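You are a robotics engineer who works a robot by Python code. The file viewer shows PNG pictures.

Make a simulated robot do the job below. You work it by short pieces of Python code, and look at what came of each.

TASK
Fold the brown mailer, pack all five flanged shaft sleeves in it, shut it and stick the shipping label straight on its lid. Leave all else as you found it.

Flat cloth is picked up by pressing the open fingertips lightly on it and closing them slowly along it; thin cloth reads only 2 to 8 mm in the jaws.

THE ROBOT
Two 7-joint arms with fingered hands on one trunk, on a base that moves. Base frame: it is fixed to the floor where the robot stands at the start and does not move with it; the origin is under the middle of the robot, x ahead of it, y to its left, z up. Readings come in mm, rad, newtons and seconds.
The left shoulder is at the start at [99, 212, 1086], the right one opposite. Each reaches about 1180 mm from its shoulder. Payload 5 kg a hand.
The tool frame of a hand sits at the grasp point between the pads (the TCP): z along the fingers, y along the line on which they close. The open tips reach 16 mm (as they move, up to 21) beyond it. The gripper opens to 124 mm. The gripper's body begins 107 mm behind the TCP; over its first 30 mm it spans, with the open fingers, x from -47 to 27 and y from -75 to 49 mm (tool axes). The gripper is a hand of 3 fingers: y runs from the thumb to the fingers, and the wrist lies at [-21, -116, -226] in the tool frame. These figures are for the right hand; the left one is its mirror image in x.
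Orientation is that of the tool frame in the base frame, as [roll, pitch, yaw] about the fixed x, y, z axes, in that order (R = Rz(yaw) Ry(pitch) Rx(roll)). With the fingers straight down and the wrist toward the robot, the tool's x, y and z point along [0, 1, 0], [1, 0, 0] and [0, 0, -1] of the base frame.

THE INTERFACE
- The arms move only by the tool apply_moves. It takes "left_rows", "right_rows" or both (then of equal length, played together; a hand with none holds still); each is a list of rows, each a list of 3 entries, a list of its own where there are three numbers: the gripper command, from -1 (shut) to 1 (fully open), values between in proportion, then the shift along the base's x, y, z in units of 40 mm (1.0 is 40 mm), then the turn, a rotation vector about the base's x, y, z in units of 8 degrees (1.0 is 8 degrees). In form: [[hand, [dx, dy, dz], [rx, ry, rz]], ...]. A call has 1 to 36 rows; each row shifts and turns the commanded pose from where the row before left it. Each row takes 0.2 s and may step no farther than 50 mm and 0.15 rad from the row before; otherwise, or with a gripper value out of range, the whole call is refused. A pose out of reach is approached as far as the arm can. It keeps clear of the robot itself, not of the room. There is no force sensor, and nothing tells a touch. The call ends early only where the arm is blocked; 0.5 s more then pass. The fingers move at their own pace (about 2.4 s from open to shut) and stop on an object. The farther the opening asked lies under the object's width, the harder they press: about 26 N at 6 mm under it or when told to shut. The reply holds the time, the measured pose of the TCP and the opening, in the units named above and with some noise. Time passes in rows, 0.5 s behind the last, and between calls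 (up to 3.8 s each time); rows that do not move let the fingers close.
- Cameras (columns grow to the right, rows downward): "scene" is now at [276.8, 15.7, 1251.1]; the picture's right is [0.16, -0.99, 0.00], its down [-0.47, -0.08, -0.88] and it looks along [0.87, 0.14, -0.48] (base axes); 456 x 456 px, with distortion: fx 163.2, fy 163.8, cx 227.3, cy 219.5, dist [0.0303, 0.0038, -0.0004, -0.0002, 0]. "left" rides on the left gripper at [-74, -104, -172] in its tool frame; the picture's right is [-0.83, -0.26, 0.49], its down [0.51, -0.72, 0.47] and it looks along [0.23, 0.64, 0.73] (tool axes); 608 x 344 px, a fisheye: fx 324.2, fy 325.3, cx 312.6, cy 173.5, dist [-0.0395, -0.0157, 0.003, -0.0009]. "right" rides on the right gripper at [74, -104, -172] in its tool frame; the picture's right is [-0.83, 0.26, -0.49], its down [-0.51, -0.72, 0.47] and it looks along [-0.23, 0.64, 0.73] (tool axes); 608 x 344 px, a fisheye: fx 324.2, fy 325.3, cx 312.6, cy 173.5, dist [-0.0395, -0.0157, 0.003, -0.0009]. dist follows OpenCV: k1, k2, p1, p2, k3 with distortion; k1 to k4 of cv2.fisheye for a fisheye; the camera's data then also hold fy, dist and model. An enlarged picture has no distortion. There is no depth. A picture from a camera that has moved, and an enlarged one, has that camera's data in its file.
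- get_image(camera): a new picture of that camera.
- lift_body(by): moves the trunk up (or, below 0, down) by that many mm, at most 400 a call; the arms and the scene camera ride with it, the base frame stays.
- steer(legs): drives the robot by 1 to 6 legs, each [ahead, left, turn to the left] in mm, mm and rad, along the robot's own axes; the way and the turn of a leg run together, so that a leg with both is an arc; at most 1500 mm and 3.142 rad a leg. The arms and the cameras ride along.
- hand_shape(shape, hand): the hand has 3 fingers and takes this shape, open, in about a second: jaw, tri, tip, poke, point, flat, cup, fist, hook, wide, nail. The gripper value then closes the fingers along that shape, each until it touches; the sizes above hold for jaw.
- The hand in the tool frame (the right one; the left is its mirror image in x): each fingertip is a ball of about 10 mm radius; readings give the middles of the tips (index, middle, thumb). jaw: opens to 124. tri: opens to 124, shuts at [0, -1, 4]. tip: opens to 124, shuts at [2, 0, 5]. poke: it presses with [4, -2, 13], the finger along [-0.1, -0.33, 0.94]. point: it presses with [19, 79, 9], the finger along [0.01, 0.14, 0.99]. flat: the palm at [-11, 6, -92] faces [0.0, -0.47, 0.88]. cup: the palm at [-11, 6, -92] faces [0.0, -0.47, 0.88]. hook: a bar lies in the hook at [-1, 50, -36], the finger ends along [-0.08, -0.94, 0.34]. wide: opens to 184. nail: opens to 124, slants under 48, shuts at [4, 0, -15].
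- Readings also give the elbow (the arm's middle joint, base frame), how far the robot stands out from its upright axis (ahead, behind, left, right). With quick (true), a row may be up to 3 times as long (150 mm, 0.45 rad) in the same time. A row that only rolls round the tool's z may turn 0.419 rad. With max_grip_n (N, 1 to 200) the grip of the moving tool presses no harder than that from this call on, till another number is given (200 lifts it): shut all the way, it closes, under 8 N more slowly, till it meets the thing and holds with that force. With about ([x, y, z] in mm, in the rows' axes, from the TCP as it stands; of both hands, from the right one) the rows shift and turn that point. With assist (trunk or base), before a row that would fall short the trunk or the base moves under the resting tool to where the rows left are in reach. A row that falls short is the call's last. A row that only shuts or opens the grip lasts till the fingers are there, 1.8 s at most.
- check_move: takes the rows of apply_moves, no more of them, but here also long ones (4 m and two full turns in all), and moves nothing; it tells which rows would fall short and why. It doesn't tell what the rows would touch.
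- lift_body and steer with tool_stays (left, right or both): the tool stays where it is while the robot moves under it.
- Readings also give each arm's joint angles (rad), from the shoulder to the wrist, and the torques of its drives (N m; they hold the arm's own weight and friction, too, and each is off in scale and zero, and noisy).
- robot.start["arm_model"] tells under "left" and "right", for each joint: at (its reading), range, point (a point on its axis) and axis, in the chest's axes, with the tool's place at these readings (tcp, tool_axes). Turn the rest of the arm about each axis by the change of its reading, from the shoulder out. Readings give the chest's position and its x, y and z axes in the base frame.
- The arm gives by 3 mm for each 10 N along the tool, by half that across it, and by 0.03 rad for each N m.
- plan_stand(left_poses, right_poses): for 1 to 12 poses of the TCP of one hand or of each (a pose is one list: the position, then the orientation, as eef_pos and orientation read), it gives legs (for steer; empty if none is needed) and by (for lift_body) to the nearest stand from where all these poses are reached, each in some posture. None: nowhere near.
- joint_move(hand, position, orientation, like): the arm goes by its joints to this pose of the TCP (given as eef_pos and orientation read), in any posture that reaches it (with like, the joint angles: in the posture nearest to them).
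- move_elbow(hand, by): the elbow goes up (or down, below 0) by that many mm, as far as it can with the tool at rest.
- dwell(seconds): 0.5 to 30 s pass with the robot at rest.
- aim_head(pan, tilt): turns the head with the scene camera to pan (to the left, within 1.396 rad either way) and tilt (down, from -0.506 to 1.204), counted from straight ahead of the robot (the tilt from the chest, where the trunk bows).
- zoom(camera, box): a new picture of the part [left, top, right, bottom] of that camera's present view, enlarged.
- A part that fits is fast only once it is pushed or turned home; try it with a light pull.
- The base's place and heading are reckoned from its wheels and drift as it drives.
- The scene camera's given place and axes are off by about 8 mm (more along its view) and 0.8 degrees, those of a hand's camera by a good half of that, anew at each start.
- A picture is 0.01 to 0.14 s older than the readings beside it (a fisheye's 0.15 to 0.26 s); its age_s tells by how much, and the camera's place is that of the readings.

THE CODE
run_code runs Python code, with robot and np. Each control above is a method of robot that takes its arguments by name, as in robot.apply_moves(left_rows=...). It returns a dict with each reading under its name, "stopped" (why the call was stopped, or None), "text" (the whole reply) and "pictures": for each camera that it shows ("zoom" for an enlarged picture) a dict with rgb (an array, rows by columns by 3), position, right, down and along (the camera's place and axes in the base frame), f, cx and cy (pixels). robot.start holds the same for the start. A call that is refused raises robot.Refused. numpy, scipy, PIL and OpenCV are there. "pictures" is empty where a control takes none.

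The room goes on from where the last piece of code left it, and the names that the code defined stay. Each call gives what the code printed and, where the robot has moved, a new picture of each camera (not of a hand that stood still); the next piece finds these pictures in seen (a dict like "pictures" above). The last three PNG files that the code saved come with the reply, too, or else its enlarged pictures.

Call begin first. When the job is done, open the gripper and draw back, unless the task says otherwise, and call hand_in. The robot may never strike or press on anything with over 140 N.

Request:
begin()

```text
The code runs in /workdir/runs/start0.
time_s: 0.0
left_eef_pos: [602.5, 378.5, 1027.4]
left_orientation: [3.141, 0.001, 1.57]
left_opening: 123.7
left_shape: jaw
left_fingertips: [[-9.1, 70.3, 3.8], [16.2, 70.8, 5.1], [-0.2, -72.0, 1.7]]
left_joint angles: [1.353, 1.019, -0.035, 2.251, 1.154, -1.944, 0.632]
left_joint torques: [26.27, 18.69, 9.6, 1.71, -0.69, 1.42, 0.32]
left_elbow: [291.8, 618.5, 919.9]
right_eef_pos: [658.0, -148.6, 1073.5]
right_orientation: [-3.141, 0.0, 1.572]
right_opening: 123.5
right_shape: jaw
right_fingertips: [[8.9, 71.0, 4.4], [-15.7, 71.7, 4.6], [0.3, -71.4, 1.6]]
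right_joint angles: [1.97, 0.728, -0.747, 2.173, 1.107, -2.011, 1.073]
right_joint torques: [35.1, 4.84, 14.06, -1.19, -1.0, 0.9, 0.02]
right_elbow: [469.7, -510.7, 1026.4]
trunk travel left (down, up): [-275.0, 288.0]
robot x, y, heading: [0.2, 2.7, -0.004]
stands out: [754.0, 297.0, 716.0, 605.0]
chest position: [83.2, 0.8, 1098.0]
chest axes: [[0.8074, 0.0, -0.59], [0.0, 1.0, 0.0], [0.59, 0.0, 0.8074]]
head pan, tilt: [0.157, 0.499]
at 0 s; pictures: scene, right, left
```

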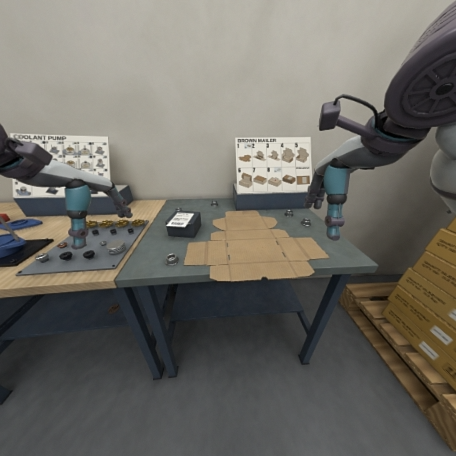

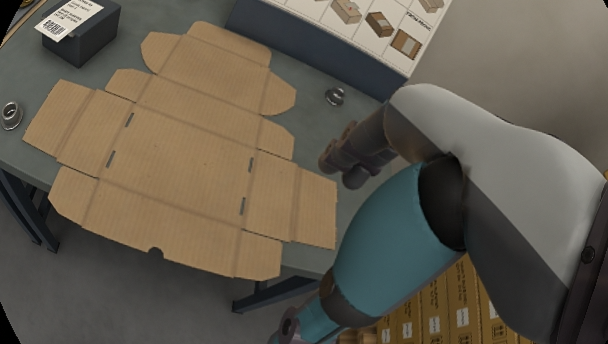

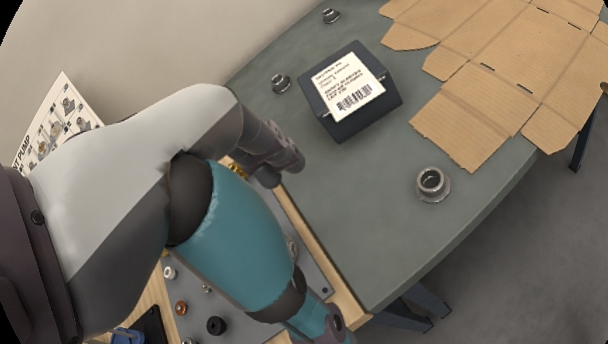

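```python
print(robot.start.keys())
print(robot.start['arm_model'])
from PIL import Image
def save(p,name):
    Image.fromarray(np.asarray(p['rgb']).astype('uint8')).save(name)
r=robot.zoom(camera='scene',box=[230,130,316,216]); save(r['pictures']['zoom'],'z1.png')
print({k:v for k,v in r['pictures']['zoom'].items() if k!='rgb'}, r['pictures']['zoom']['rgb'].shape)
r=robot.zoom(camera='scene',box=[150,150,350,350]); save(r['pictures']['zoom'],'z2.png')
print(r['text'])
for k,p in robot.start['pictures'].items(): print(k,{a:v for a,v in p.items() if a!='rgb'})
```

```text
dict_keys(['stopped', 'text', 'time_s', 'left_eef_pos', 'left_orientation', 'left_opening', 'left_shape', 'left_fingertips', 'left_joint angles', 'left_joint torques', 'left_elbow', 'right_eef_pos', 'right_orientation', 'right_opening', 'right_shape', 'right_fingertips', 'right_joint angles', 'right_joint torques', 'right_elbow', 'trunk travel left (down, up)', 'robot x, y, heading', 'stands out', 'chest position', 'chest axes', 'head pan, tilt', 'pictures', 'arm_model'])
{'left': {'at': [1.3528, 1.01875, -0.03456, 2.25165, 1.15384, -1.94482, 0.63216], 'range': [[-1.15192, 2.96706], [-0.40143, 2.56563], [-2.56563, 2.56563], [0.03491, 2.51327], [-2.86234, 2.86234], [-2.00713, 2.00713], [-3.00197, 3.00197]], 'point': [[20.0, 127.9, 0.0], [20.0, 211.7, 0.0], [93.5, 333.9, -16.3], [273.7, 618.4, -19.4], [274.9, 564.0, 115.8], [235.2, 398.9, 363.5], [287.9, 398.9, 347.5]], 'axis': [[0.0, -1.0, 0.0], [0.2163, 0.0, 0.9763], [-0.512, -0.8515, 0.1134], [0.8234, -0.5241, -0.2177], [0.1321, 0.55, -0.8246], [-0.1712, -0.8068, -0.5655], [-0.9571, 0.0, 0.2897]], 'slides': [False, False, False, False, False, False, False], 'tcp': [461.8, 377.5, 249.7], 'tool_axes': [[0.0, 1.0, -0.0001], [0.8074, 0.0, 0.5901], [0.5901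, 0.0, -0.8074]]}, 'right': {'at': [1.9703, 0.72763, -0.7477, 2.17241, 1.10741, -2.0101, 1.07303], 'range': [[-1.15192, 2.96706], [-0.40143, 2.56563], [-2.56563, 2.56563], [0.03491, 2.51327], [-2.86234, 2.86234], [-2.00713, 2.00713], [-3.00197, 3.00197]], 'point': [[20.0, -128.0, 0.0], [20.0, -211.7, 0.0], [118.7, -307.2, 41.7], [353.8, -511.7, 169.5], [337.2, -408.7, 271.4], [252.8, -169.9, 432.8], [305.4, -169.9, 416.8]], 'axis': [[0.0, -1.0, 0.0], [0.389, 0.0, -0.9212], [0.688, -0.6651, 0.2905], [-0.7138, -0.5475, 0.4368], [-0.281, 0.7951, 0.5375], [0.2549, -0.4781, 0.8405], [0.9569, -0.0003, -0.2903]], 'slides': [False, False, False, False, False, False, False], 'tcp': [479.2, -148.6, 318.9], 'tool_axes': [[0.0005, 1.0, 0.0006], [0.8078, -0.0008, 0.5895], [0.5895, 0.0002, -0.8078]]}}
{'position': array([ 276.8,   15.7, 1251.1]), 'right': array([ 0.1571, -0.9876,  0.    ]), 'down': array([-0.4724, -0.0751, -0.8782]), 'along': array([ 0.8673,  0.1379, -0.4783]), 'f': 872.3, 'cx': -14.3, 'cy': 473.0, 'age_s': 0.036} (456, 456, 3)
2.31 times; it has an f, cx and cy of its own
scene {'position': array([ 276.8,   15.7, 1251.1]), 'right': array([ 0.1571, -0.9876,  0.    ]), 'down': array([-0.4724, -0.0751, -0.8782]), 'along': array([ 0.8673,  0.1379, -0.4783]), 'f': 163.2, 'cx': 227.3, 'cy': 219.5, 'fy': 163.8, 'dist': array([ 0.0303,  0.0038, -0.0004, -0.0002,  0.    ]), 'model': 'radial', 'age_s': 0.036}
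right {'position': array([ 552.4,  -74.4, 1244.5]), 'right': array([ 0.2604, -0.8306,  0.4922]), 'down': array([-0.7218, -0.506 , -0.4721]), 'along': array([ 0.6413, -0.2323, -0.7313]), 'f': 324.2, 'cx': 312.6, 'cy': 173.5, 'fy': 325.3, 'dist': array([-0.0395, -0.0157,  0.003 , -0.0009]), 'model': 'fisheye', 'age_s': 0.179}
left {'position': array([ 499.2,  303.8, 1199.7]), 'right': array([-0.2626, -0.8299, -0.4923]), 'down': array([-0.7217,  0.5075, -0.4707]), 'along': array([ 0.6405,  0.2317, -0.7322]), 'f': 324.2, 'cx': 312.6, 'cy': 173.5, 'fy': 325.3, 'dist': array([-0.0395, -0.0157,  0.003 , -0.0009]), 'model': 'fisheye', 'age_s': 0.178}
at 0 s; pictures: z1.png, z2.png
```

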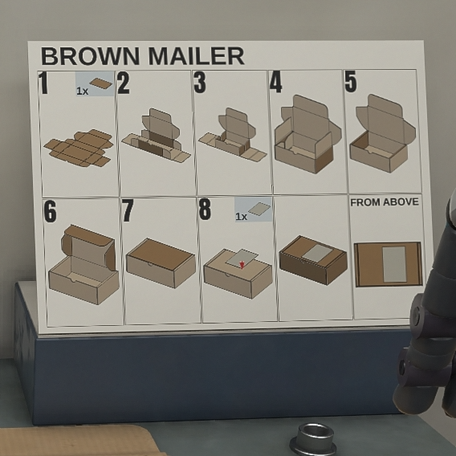

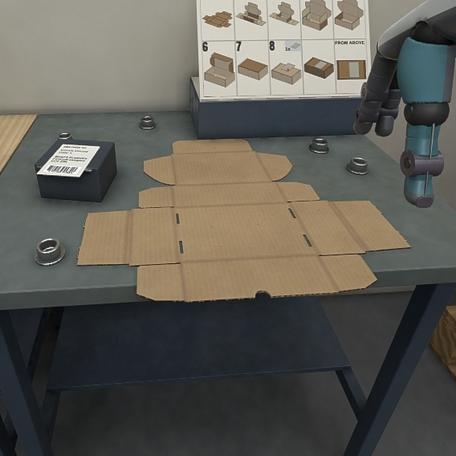

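```python
def zs(cam,box,name,scale=2):
    r=robot.zoom(camera=cam,box=box); p=r['pictures']['zoom']
    im=Image.fromarray(np.asarray(p['rgb']).astype('uint8'))
    if scale!=1: im=im.resize((int(im.width*scale),int(im.height*scale)),Image.LANCZOS)
    im.save(name); return p
zs('scene',[235,140,275,180],'z1.png');zs('scene',[272,140,312,180],'z2.png');zs('scene',[235,157,275,197],'z3.png')
```

```text
at 0 s; pictures: z1.png, z2.png, z3.png
```

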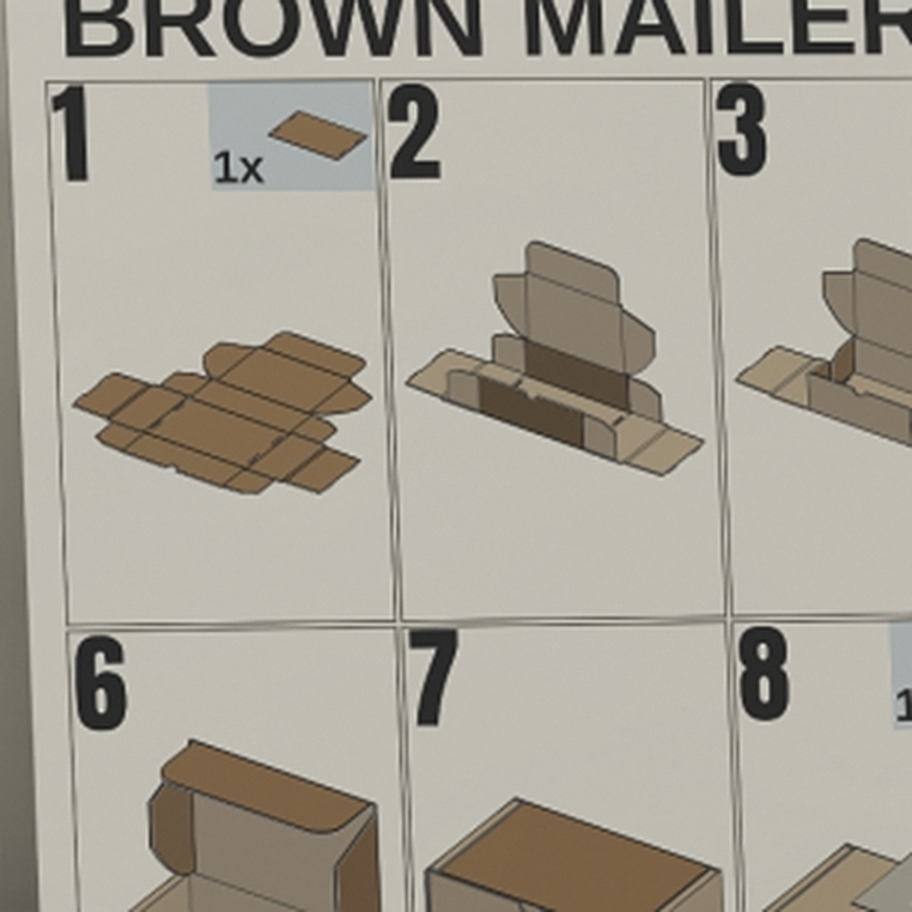

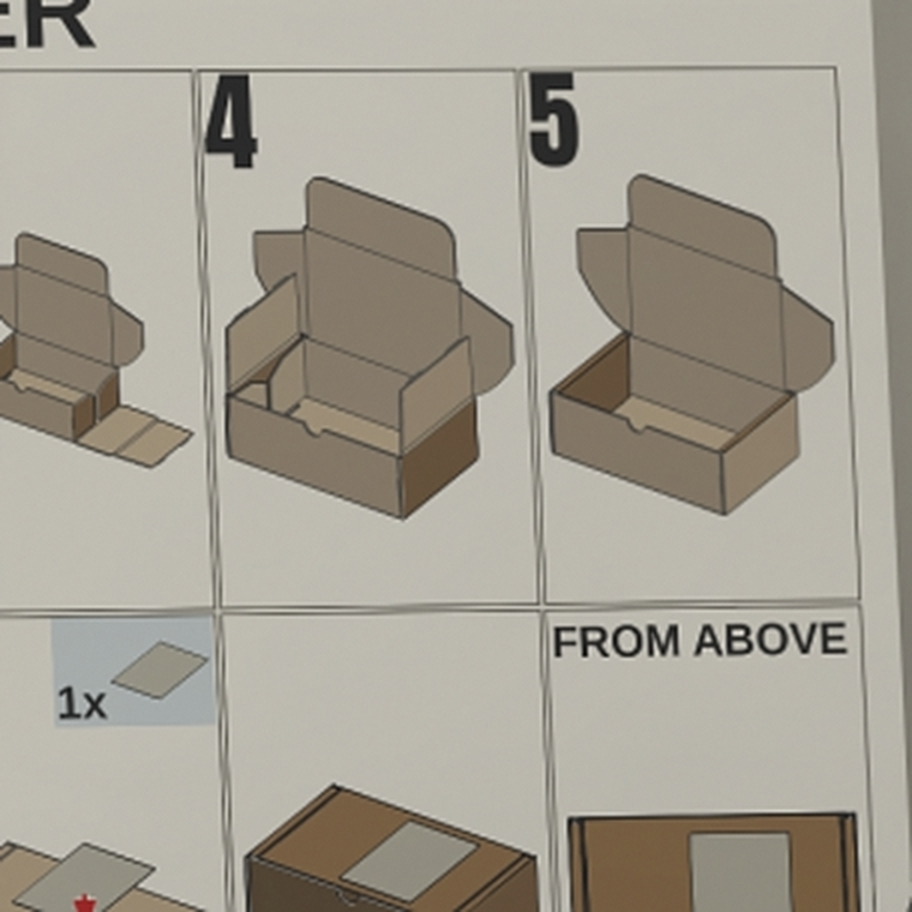

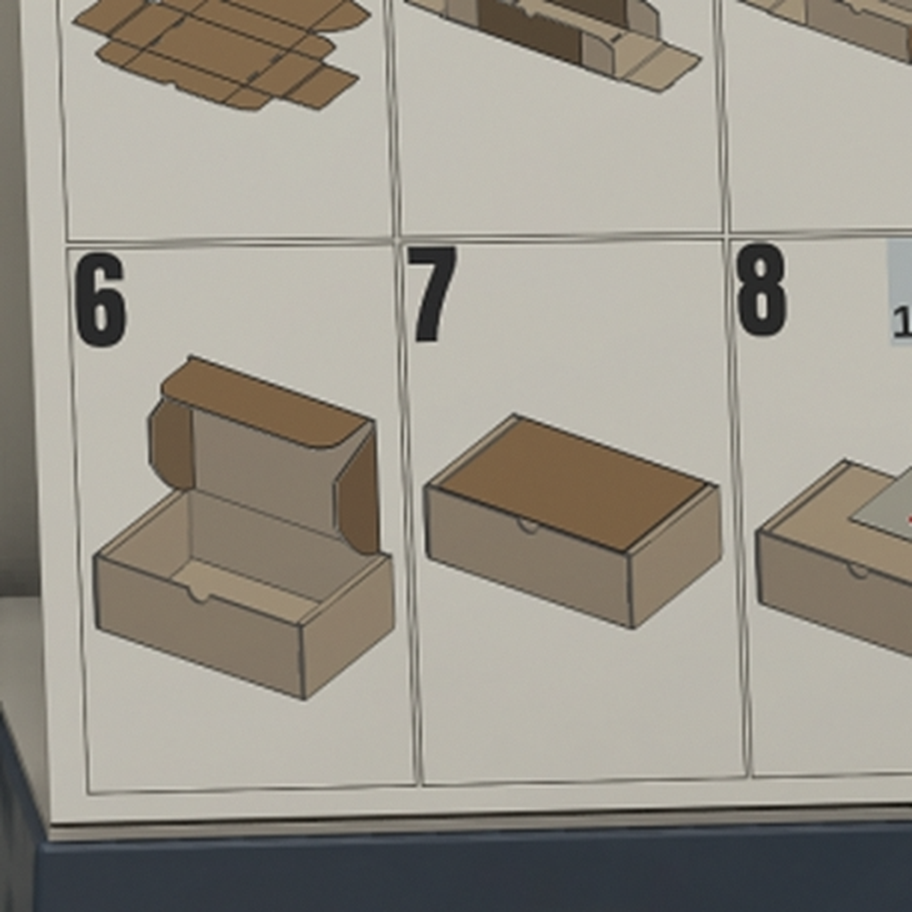

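```python
zs('scene',[272,160,312,200],'z1.png');zs('left',[290,30,420,160],'z2.png');zs('right',[15,10,345,300],'z3.png')
```

```text
at 0 s; pictures: z1.png, z2.png, z3.png
```

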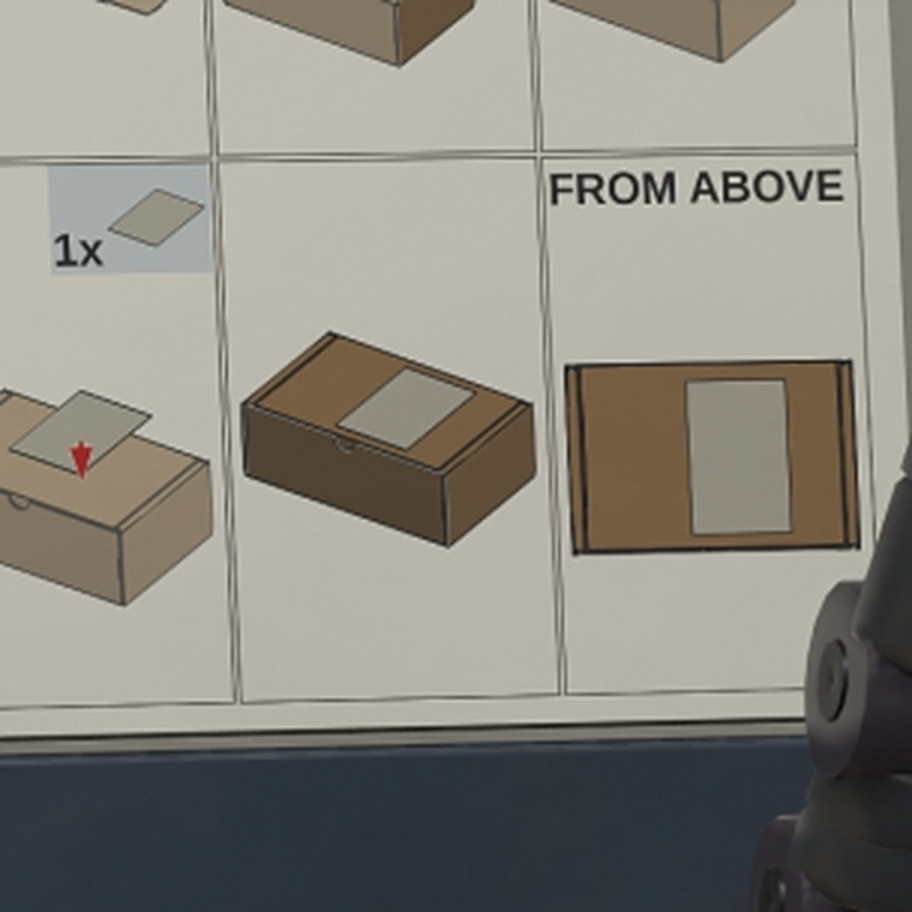

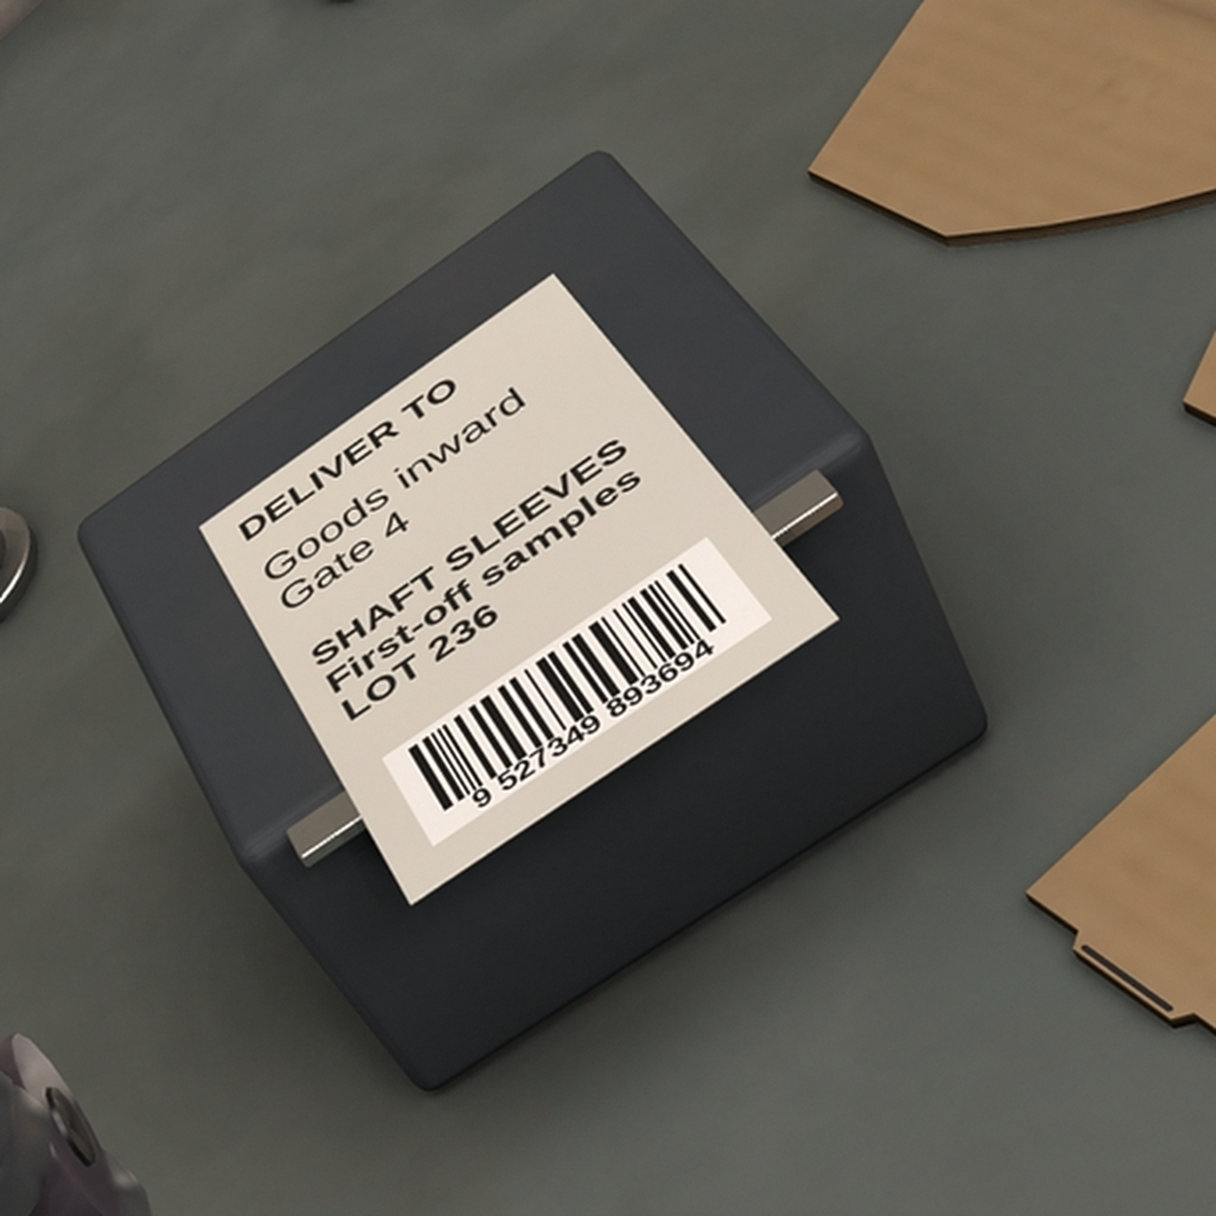

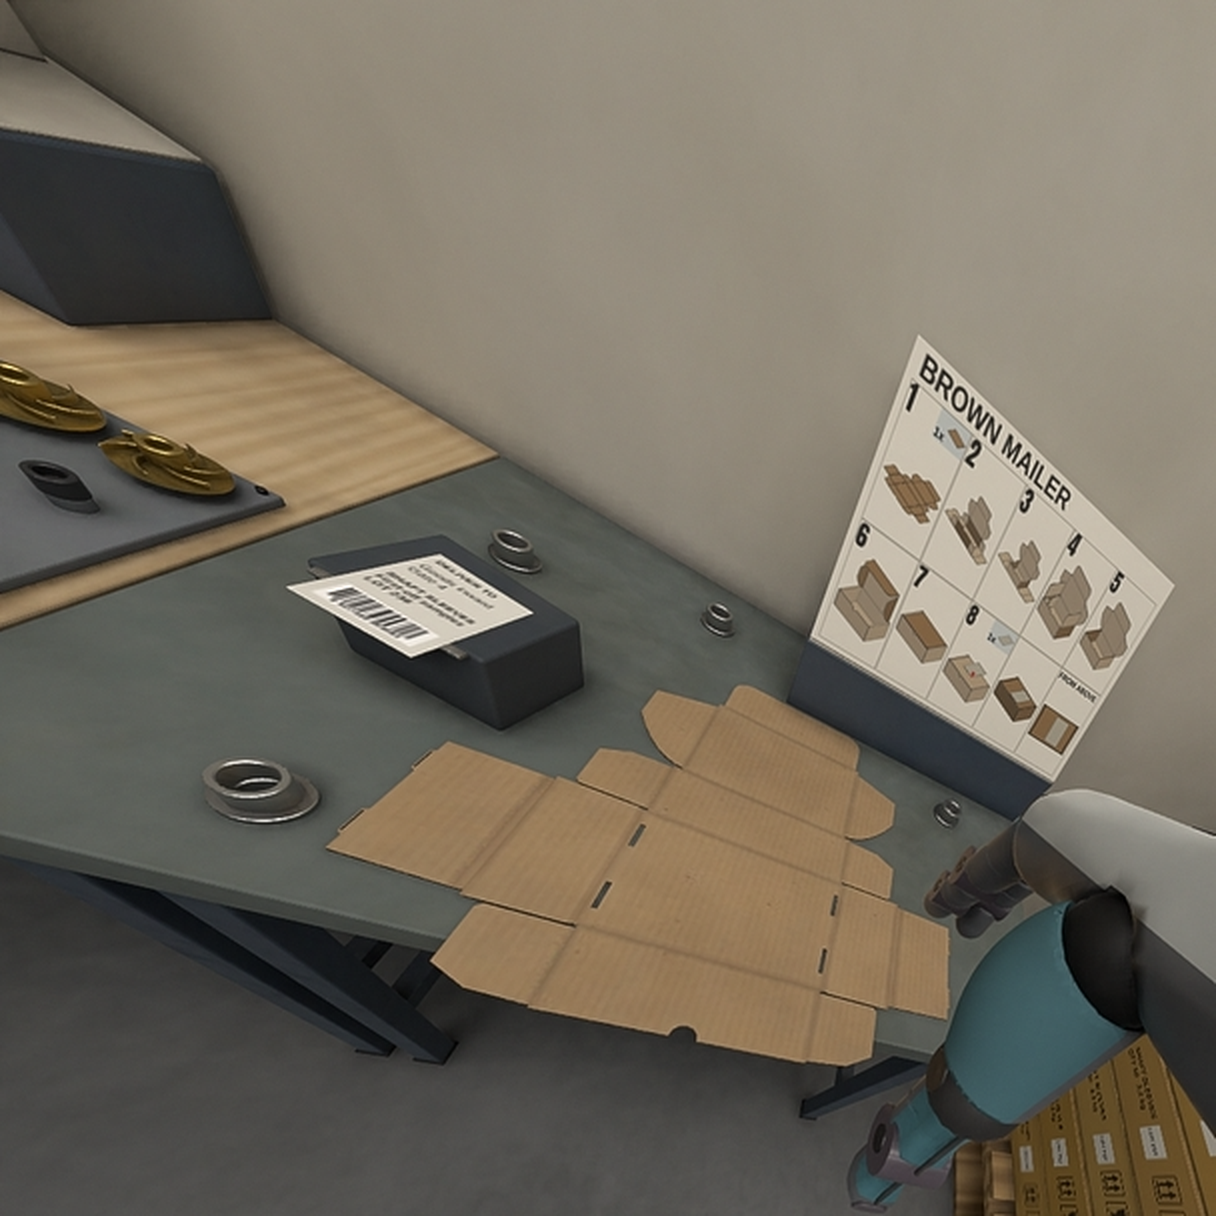

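```python
import cv2
from scipy.spatial.transform import Rotation as Rot
from scipy.optimize import least_squares
np.set_printoptions(precision=1,suppress=True,linewidth=160)
def camR(p):
    M=np.array([p['right'],p['down'],p['along']],float)
    u,s,vt=np.linalg.svd(M); return u@vt
def proj(p,X):
    X=np.atleast_2d(np.asarray(X,float)); c=(X-np.asarray(p['position']))@camR(p).T
    fx=p['f']; fy=p.get('fy',fx); m=p.get('model')
    if m=='fisheye':
        r=np.hypot(c[:,0],c[:,1])+1e-12; th=np.arctan2(r,c[:,2]); k=p['dist']
        td=th*(1+k[0]*th**2+k[1]*th**4+k[2]*th**6+k[3]*th**8)
        td=np.where(th>1.5,10,td)
        x=c[:,0]/r*td; y=c[:,1]/r*td
    else:
        z=np.where(c[:,2]>1,c[:,2],1e-3)
        x=c[:,0]/z; y=c[:,1]/z
        if m=='radial':
            k1,k2,p1,p2,k3=p['dist']; r2=x*x+y*y; f=1+k1*r2+k2*r2**2+k3*r2**3
            x,y=x*f+2*p1*x*y+p2*(r2+2*x*x), y*f+p1*(r2+2*y*y)+2*p2*x*y
    return np.stack([x*fx+p['cx'],y*fy+p['cy']],1)
def ray(p,uv):
    uv=np.asarray(uv,float).reshape(1,1,2); K=np.array([[p['f'],0,p['cx']],[0,p.get('fy',p['f']),p['cy']],[0,0,1.]])
    m=p.get('model')
    if m=='fisheye': n=cv2.fisheye.undistortPoints(uv,K,np.asarray(p['dist'],float))[0,0]
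    elif m=='radial': n=cv2.undistortPoints(uv,K,np.asarray(p['dist'],float))[0,0]
    else: n=(uv[0,0]-[p['cx'],p['cy']])/p['f']
    d=camR(p).T@np.array([n[0],n[1],1.]); return np.asarray(p['position'],float), d/np.linalg.norm(d)
def onz(p,uv,z):
    o,d=ray(p,uv); return o+d*(z-o[2])/d[2]
def onplane(p,uv,p0,n):
    o,d=ray(p,uv); return o+d*np.dot(np.array(p0)-o,n)/np.dot(d,n)
def tri(*obs):
    A=np.zeros((3,3));b=np.zeros(3);rs=[]
    for p,uv in obs:
        o,d=ray(p,uv); M=np.eye(3)-np.outer(d,d);A+=M;b+=M@o;rs.append((o,M))
    X=np.linalg.solve(A,b); return X,[round(float(np.linalg.norm(M@(X-o))),1) for o,M in rs]
def ortho(p,z,xr,yr,s=1.5,grid=50):
    xs=np.arange(xr[1],xr[0],-1/s); ys=np.arange(yr[1],yr[0],-1/s)
    Y,X=np.meshgrid(ys,xs); P=np.stack([X.ravel(),Y.ravel(),np.full(X.size,z)],1)
    uv=proj(p,P).reshape(X.shape+(2,)).astype('float32')
    im=cv2.remap(np.asarray(p['rgb']).astype('uint8'),uv[...,0],uv[...,1],cv2.INTER_CUBIC)
    if grid:
        ov=im.copy()
        for x in range(int(np.ceil(xr[0]/grid)*grid),int(xr[1])+1,grid):
            v=int(round((xr[1]-x)*s)); cv2.line(ov,(0,v),(im.shape[1],v),(0,255,255),1); cv2.putText(im,str(x),(2,v-2),0,0.4,(255,255,0),1);cv2.putText(ov,str(x),(2,v-2),0,0.4,(255,255,0),1)
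        for y in range(int(np.ceil(yr[0]/grid)*grid),int(yr[1])+1,grid):
            u=int(round((yr[1]-y)*s)); cv2.line(ov,(u,0),(u,im.shape[0]),(0,255,255),1); cv2.putText(im,str(y),(u+2,12),0,0.4,(255,255,0),1);cv2.putText(ov,str(y),(u+2,12),0,0.4,(255,255,0),1)
        im=cv2.addWeighted(im,0.75,ov,0.25,0)
    return im
def sv(im,name): Image.fromarray(im).save(name)
S0=robot.start['pictures']
pL=zs('left',[400,0,608,208],'z1.png'); pR=zs('right',[20,40,300,320],'z2.png'); pS=zs('scene',[175,170,335,330],'z3.png')
```

```text
at 0 s; pictures: z1.png, z2.png, z3.png
```

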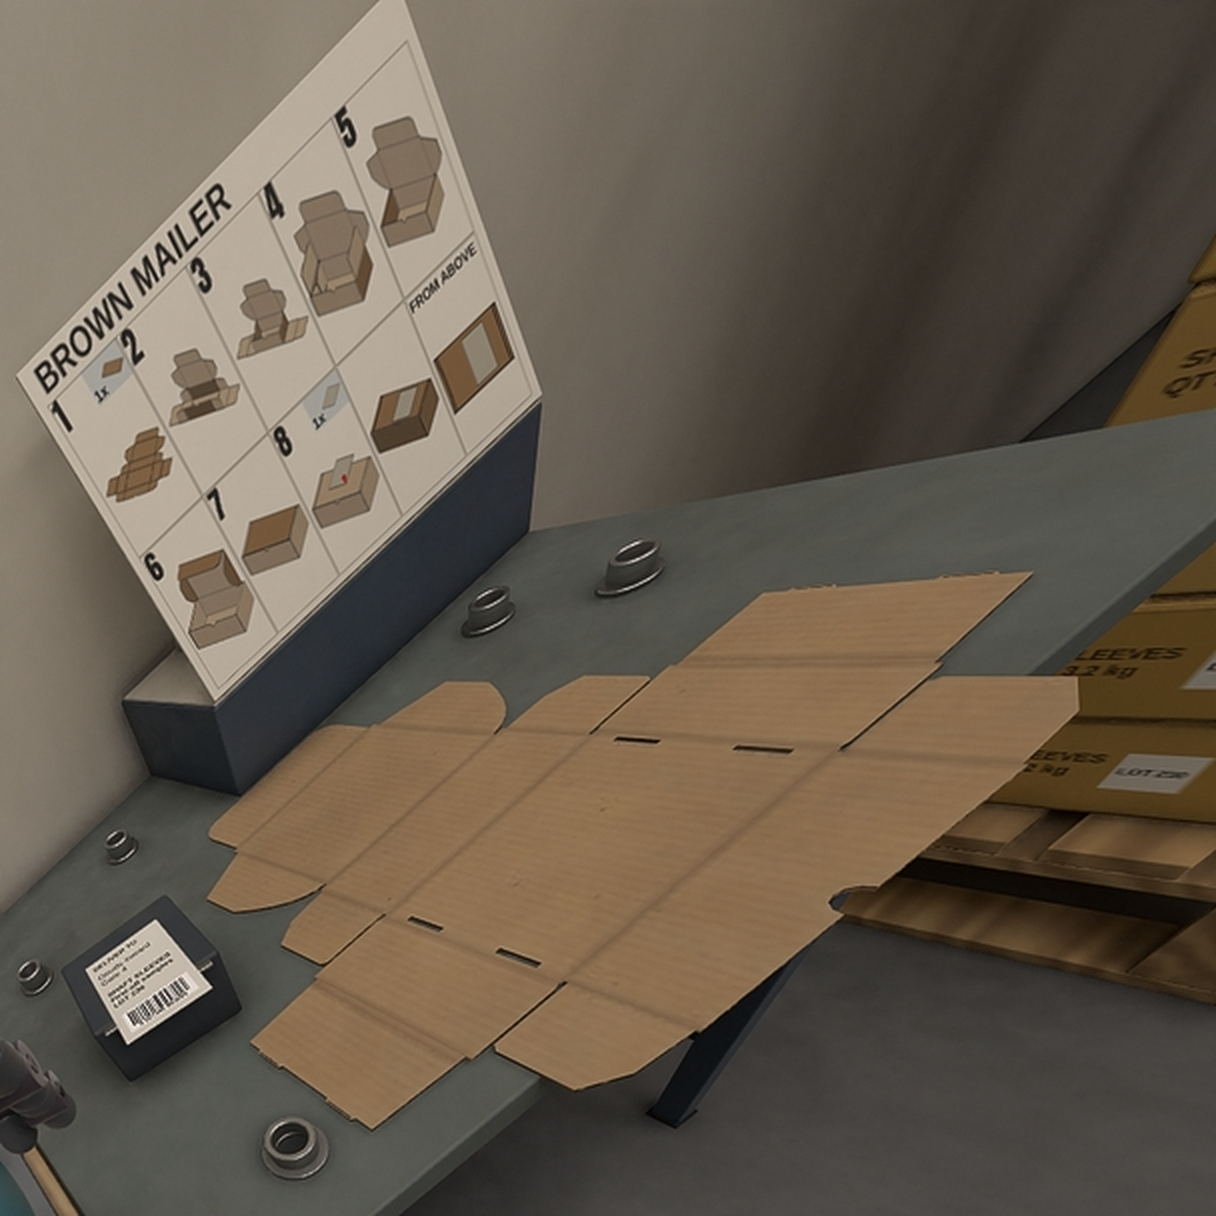

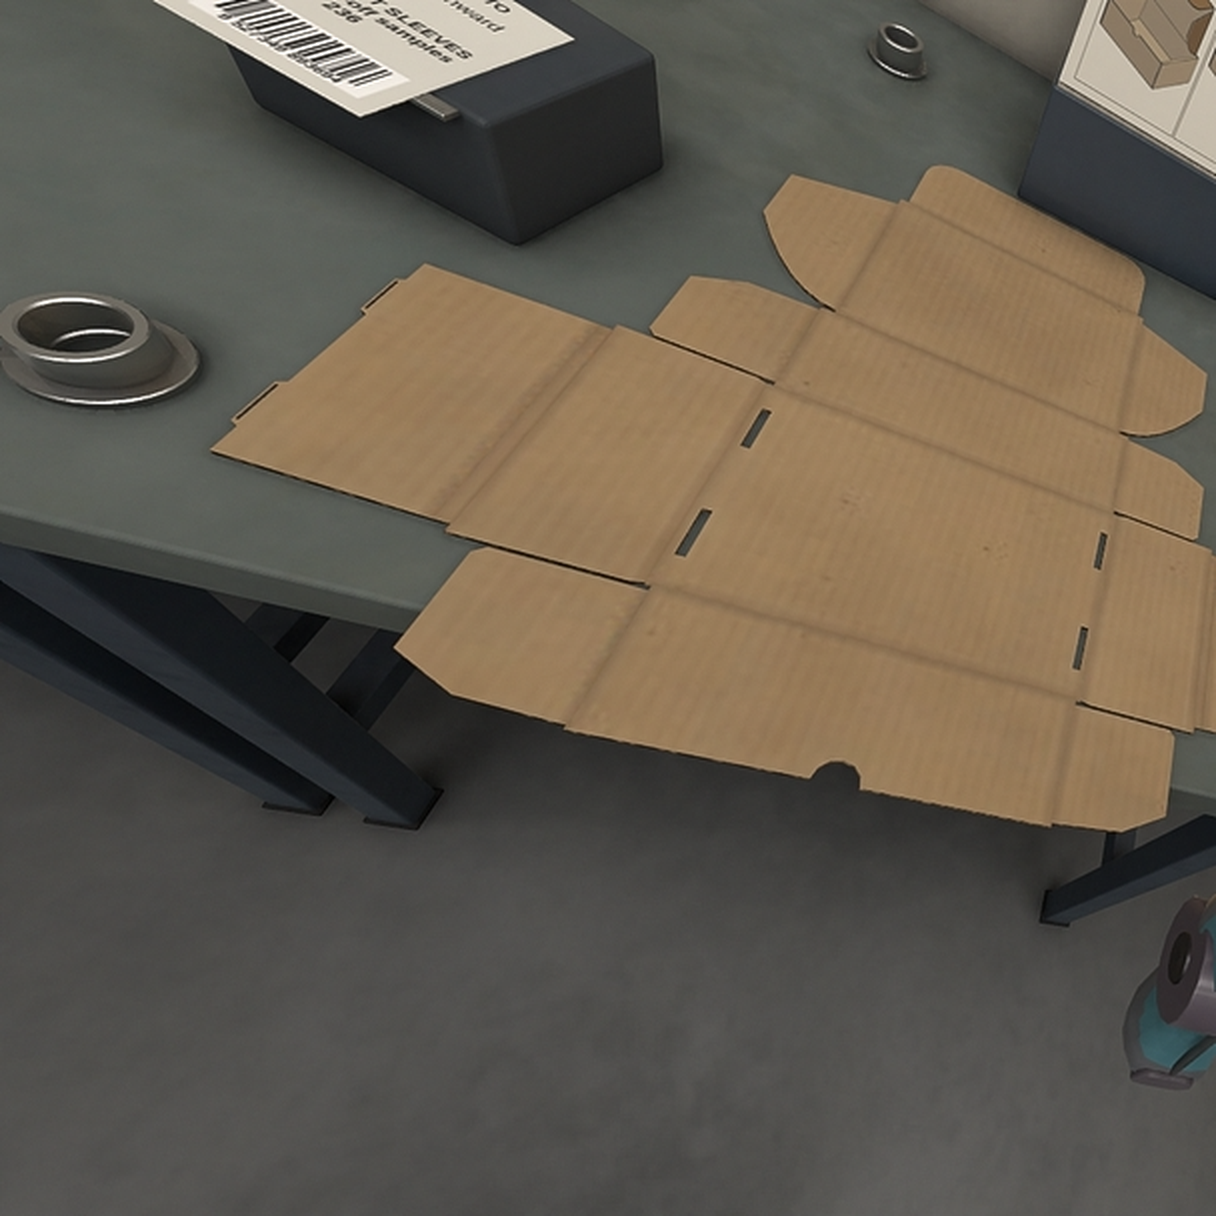

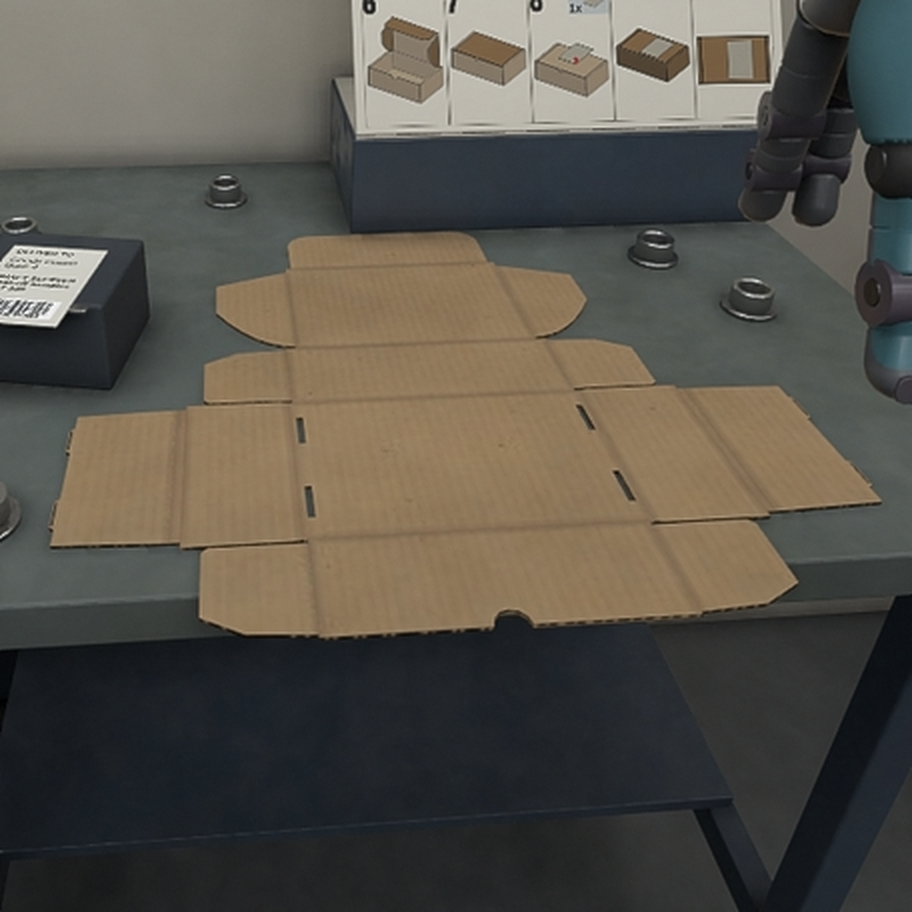

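```python
h=lambda u,v,s=2:((u+.5)/s-.5,(v+.5)/s-.5)
pts={'slotLF':((518,957),(693,532),(310,501)),'slotLB':((425,923),(756,428),(301,430)),'slotRF':((763,748),(1080,648),(624,485)),'slotRB':((637,740),(1100,550),(586,417)),
'Lflap front':((373,1129),(211,451),(50,546)),'Lflap back':((251,1043),(424,264),(78,416)),'LearF':((577,1088),(395,648),(200,619)),'lidearL':((207,900),(792,175),(217,286))}
for k,(a,b,c) in pts.items():
    print(k,tri((pL,h(*a)),(pR,h(*b)),(pS,h(*c))), tri((pL,h(*a)),(pR,h(*b))))
```

```text
slotLF (array([738. ,  81. , 840.1]), [2.9, 2.0, 2.0]) (array([738.3,  80.1, 840.8]), [2.2, 2.2])
slotLB (array([809.2,  98.1, 840.9]), [2.4, 1.9, 1.9]) (array([809.6,  97.2, 841.2]), [1.9, 1.9])
slotRF (array([ 788.5, -120.3,  836.9]), [2.6, 2.2, 0.4]) (array([ 788.5, -120.3,  837.3]), [2.4, 2.4])
slotRB (array([ 859.9, -102.8,  837.4]), [1.4, 1.5, 0.3]) (array([ 859.9, -102.6,  837.3]), [1.5, 1.5])
Lflap front (array([672.9, 228.1, 842.3]), [4.1, 2.0, 4.0]) (array([673.9, 226. , 843.6]), [2.3, 2.3])
Lflap back (array([794.8, 257.4, 844.4]), [1.6, 1.9, 2.7]) (array([795.6, 256. , 843.9]), [1.0, 1.0])
LearF (array([635.4, 126.1, 840.3]), [4.6, 1.7, 3.9]) (array([636.3, 124.4, 842.5]), [2.6, 2.6])
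lidearL (array([999.2, 205.2, 843.2]), [0.7, 1.8, 2.3]) (array([1000.5,  204.6,  841. ]), [0.2, 0.2])
at 0 s; pictures: none, as the robot has not moved
```

```python
sv(ortho(pL,840,(580,1300),(-400,400),1.4),'o1.png'); sv(ortho(S0['right'],840,(580,1300),(-400,400),1.4),'o2.png'); sv(ortho(S0['scene'],838,(450,1400),(-550,700),0.9),'o3.png')
```

```text
at 0 s; pictures: o1.png, o2.png, o3.png
```

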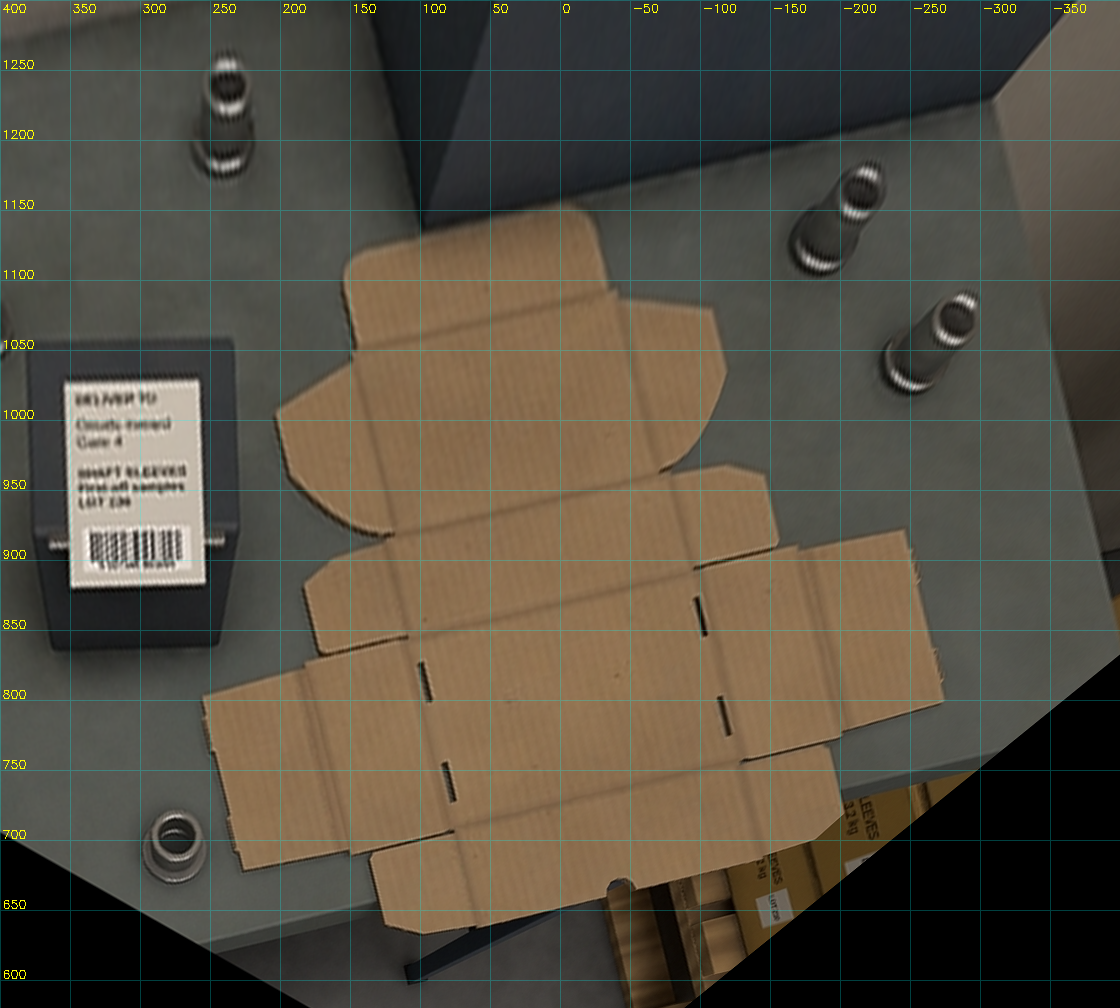

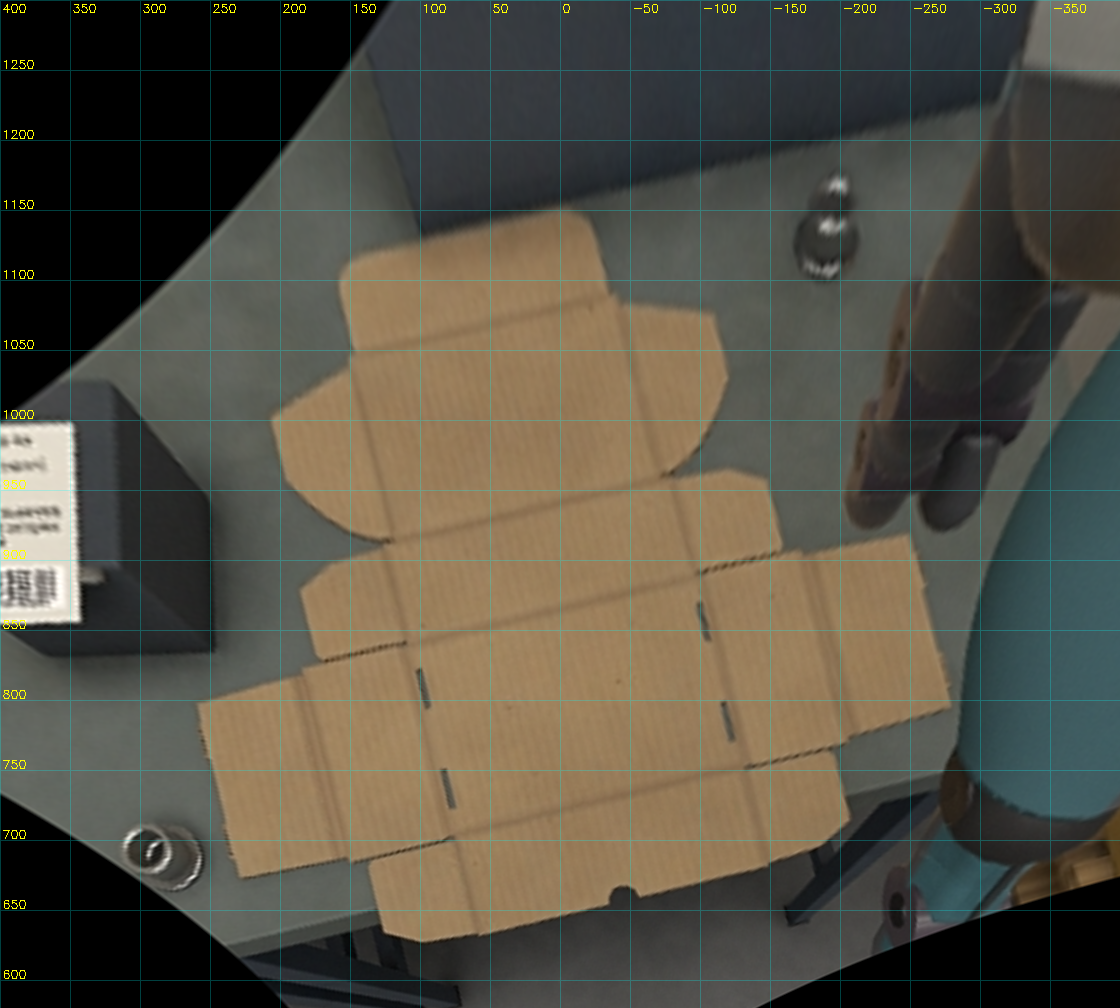

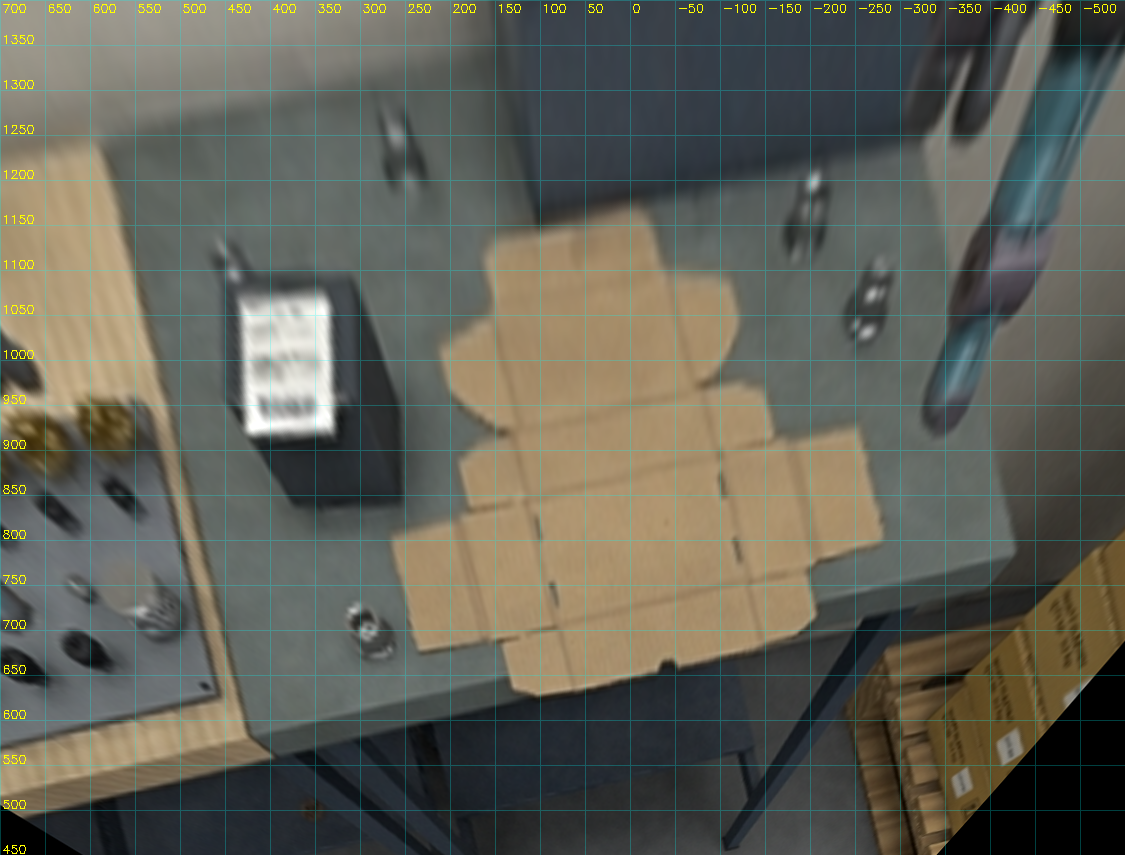

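```python
import time; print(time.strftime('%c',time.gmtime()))
r=robot.aim_head(pan=-0.7,tilt=0.7); save(r['pictures']['scene'],'a1.png'); 
pa=r['pictures']['scene']
sv(ortho(pa,0,(-300,1500),(-1400,400),0.5,grid=200),'a2.png')
print(r['text'])
```

```text
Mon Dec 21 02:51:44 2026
Traceback (most recent call last):
  File "code7", line 3, in <module>
    r=robot.aim_head(pan=-0.7,tilt=0.7); save(r['pictures']['scene'],'a1.png');
                                              ~~~~~~~~~~~~~^^^^^^^^^
KeyError: 'scene'
at 2 s; pictures: scene
```

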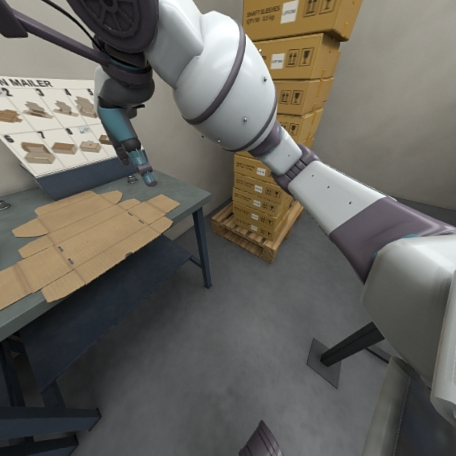

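```python
def pic(cam):
    return robot.get_image(camera=cam)['pictures'][cam]
pa=seen['scene']
for uv in [(270,263),(213,232),(304,210),(208,287),(325,355),(337,388),(262,422)]: print(uv,onz(pa,uv,0))
robot.aim_head(pan=-1.35,tilt=0.6); save(pic('scene'),'a1.png')
robot.aim_head(pan=1.2,tilt=0.6); save(pic('scene'),'a2.png')
robot.aim_head(pan=0,tilt=1.2); save(pic('scene'),'a3.png')
r=robot.aim_head(pan=0,tilt=0.7)
print(r['text'])
```

```text
(270, 263) [ 668.4 -908.3    0. ]
(213, 232) [1310.6 -751.6    0. ]
(304, 210) [  894.2 -1855.9     0. ]
(208, 287) [ 840.7 -359.7    0. ]
(325, 355) [  70.7 -652.5    0. ]
(337, 388) [ -25.2 -569.5    0. ]
(262, 422) [ 149.8 -187.6    0. ]
time_s: 8.8
left_eef_pos: [602.5, 378.5, 1027.4]
left_orientation: [3.141, 0.001, 1.57]
left_opening: 123.7
left_shape: jaw
left_fingertips: [[-9.1, 70.3, 3.8], [16.2, 70.8, 5.1], [-0.2, -72.0, 1.7]]
left_joint angles: [1.353, 1.019, -0.035, 2.251, 1.154, -1.944, 0.632]
left_joint torques: [27.02, 18.63, 9.77, 1.8, -0.75, 1.41, 0.28]
left_elbow: [291.8, 618.5, 919.9]
right_eef_pos: [658.0, -148.6, 1073.5]
right_orientation: [-3.141, 0.0, 1.572]
right_opening: 123.5
right_shape: jaw
right_fingertips: [[8.9, 71.0, 4.4], [-15.7, 71.7, 4.6], [0.3, -71.4, 1.6]]
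right_joint angles: [1.97, 0.728, -0.747, 2.173, 1.107, -2.011, 1.073]
right_joint torques: [34.7, 4.14, 13.65, -1.97, -1.08, 0.81, -0.03]
right_elbow: [469.7, -510.7, 1026.4]
trunk travel left (down, up): [-275.0, 288.0]
robot x, y, heading: [0.2, 2.7, -0.004]
stands out: [754.0, 297.0, 716.0, 605.0]
chest position: [83.2, 0.8, 1098.0]
chest axes: [[0.8074, 0.0, -0.59], [0.0, 1.0, 0.0], [0.59, 0.0, 0.8074]]
head pan, tilt: [0.002, 0.702]
at 9 s; pictures: scene, a1.png, a2.png, a3.png
```

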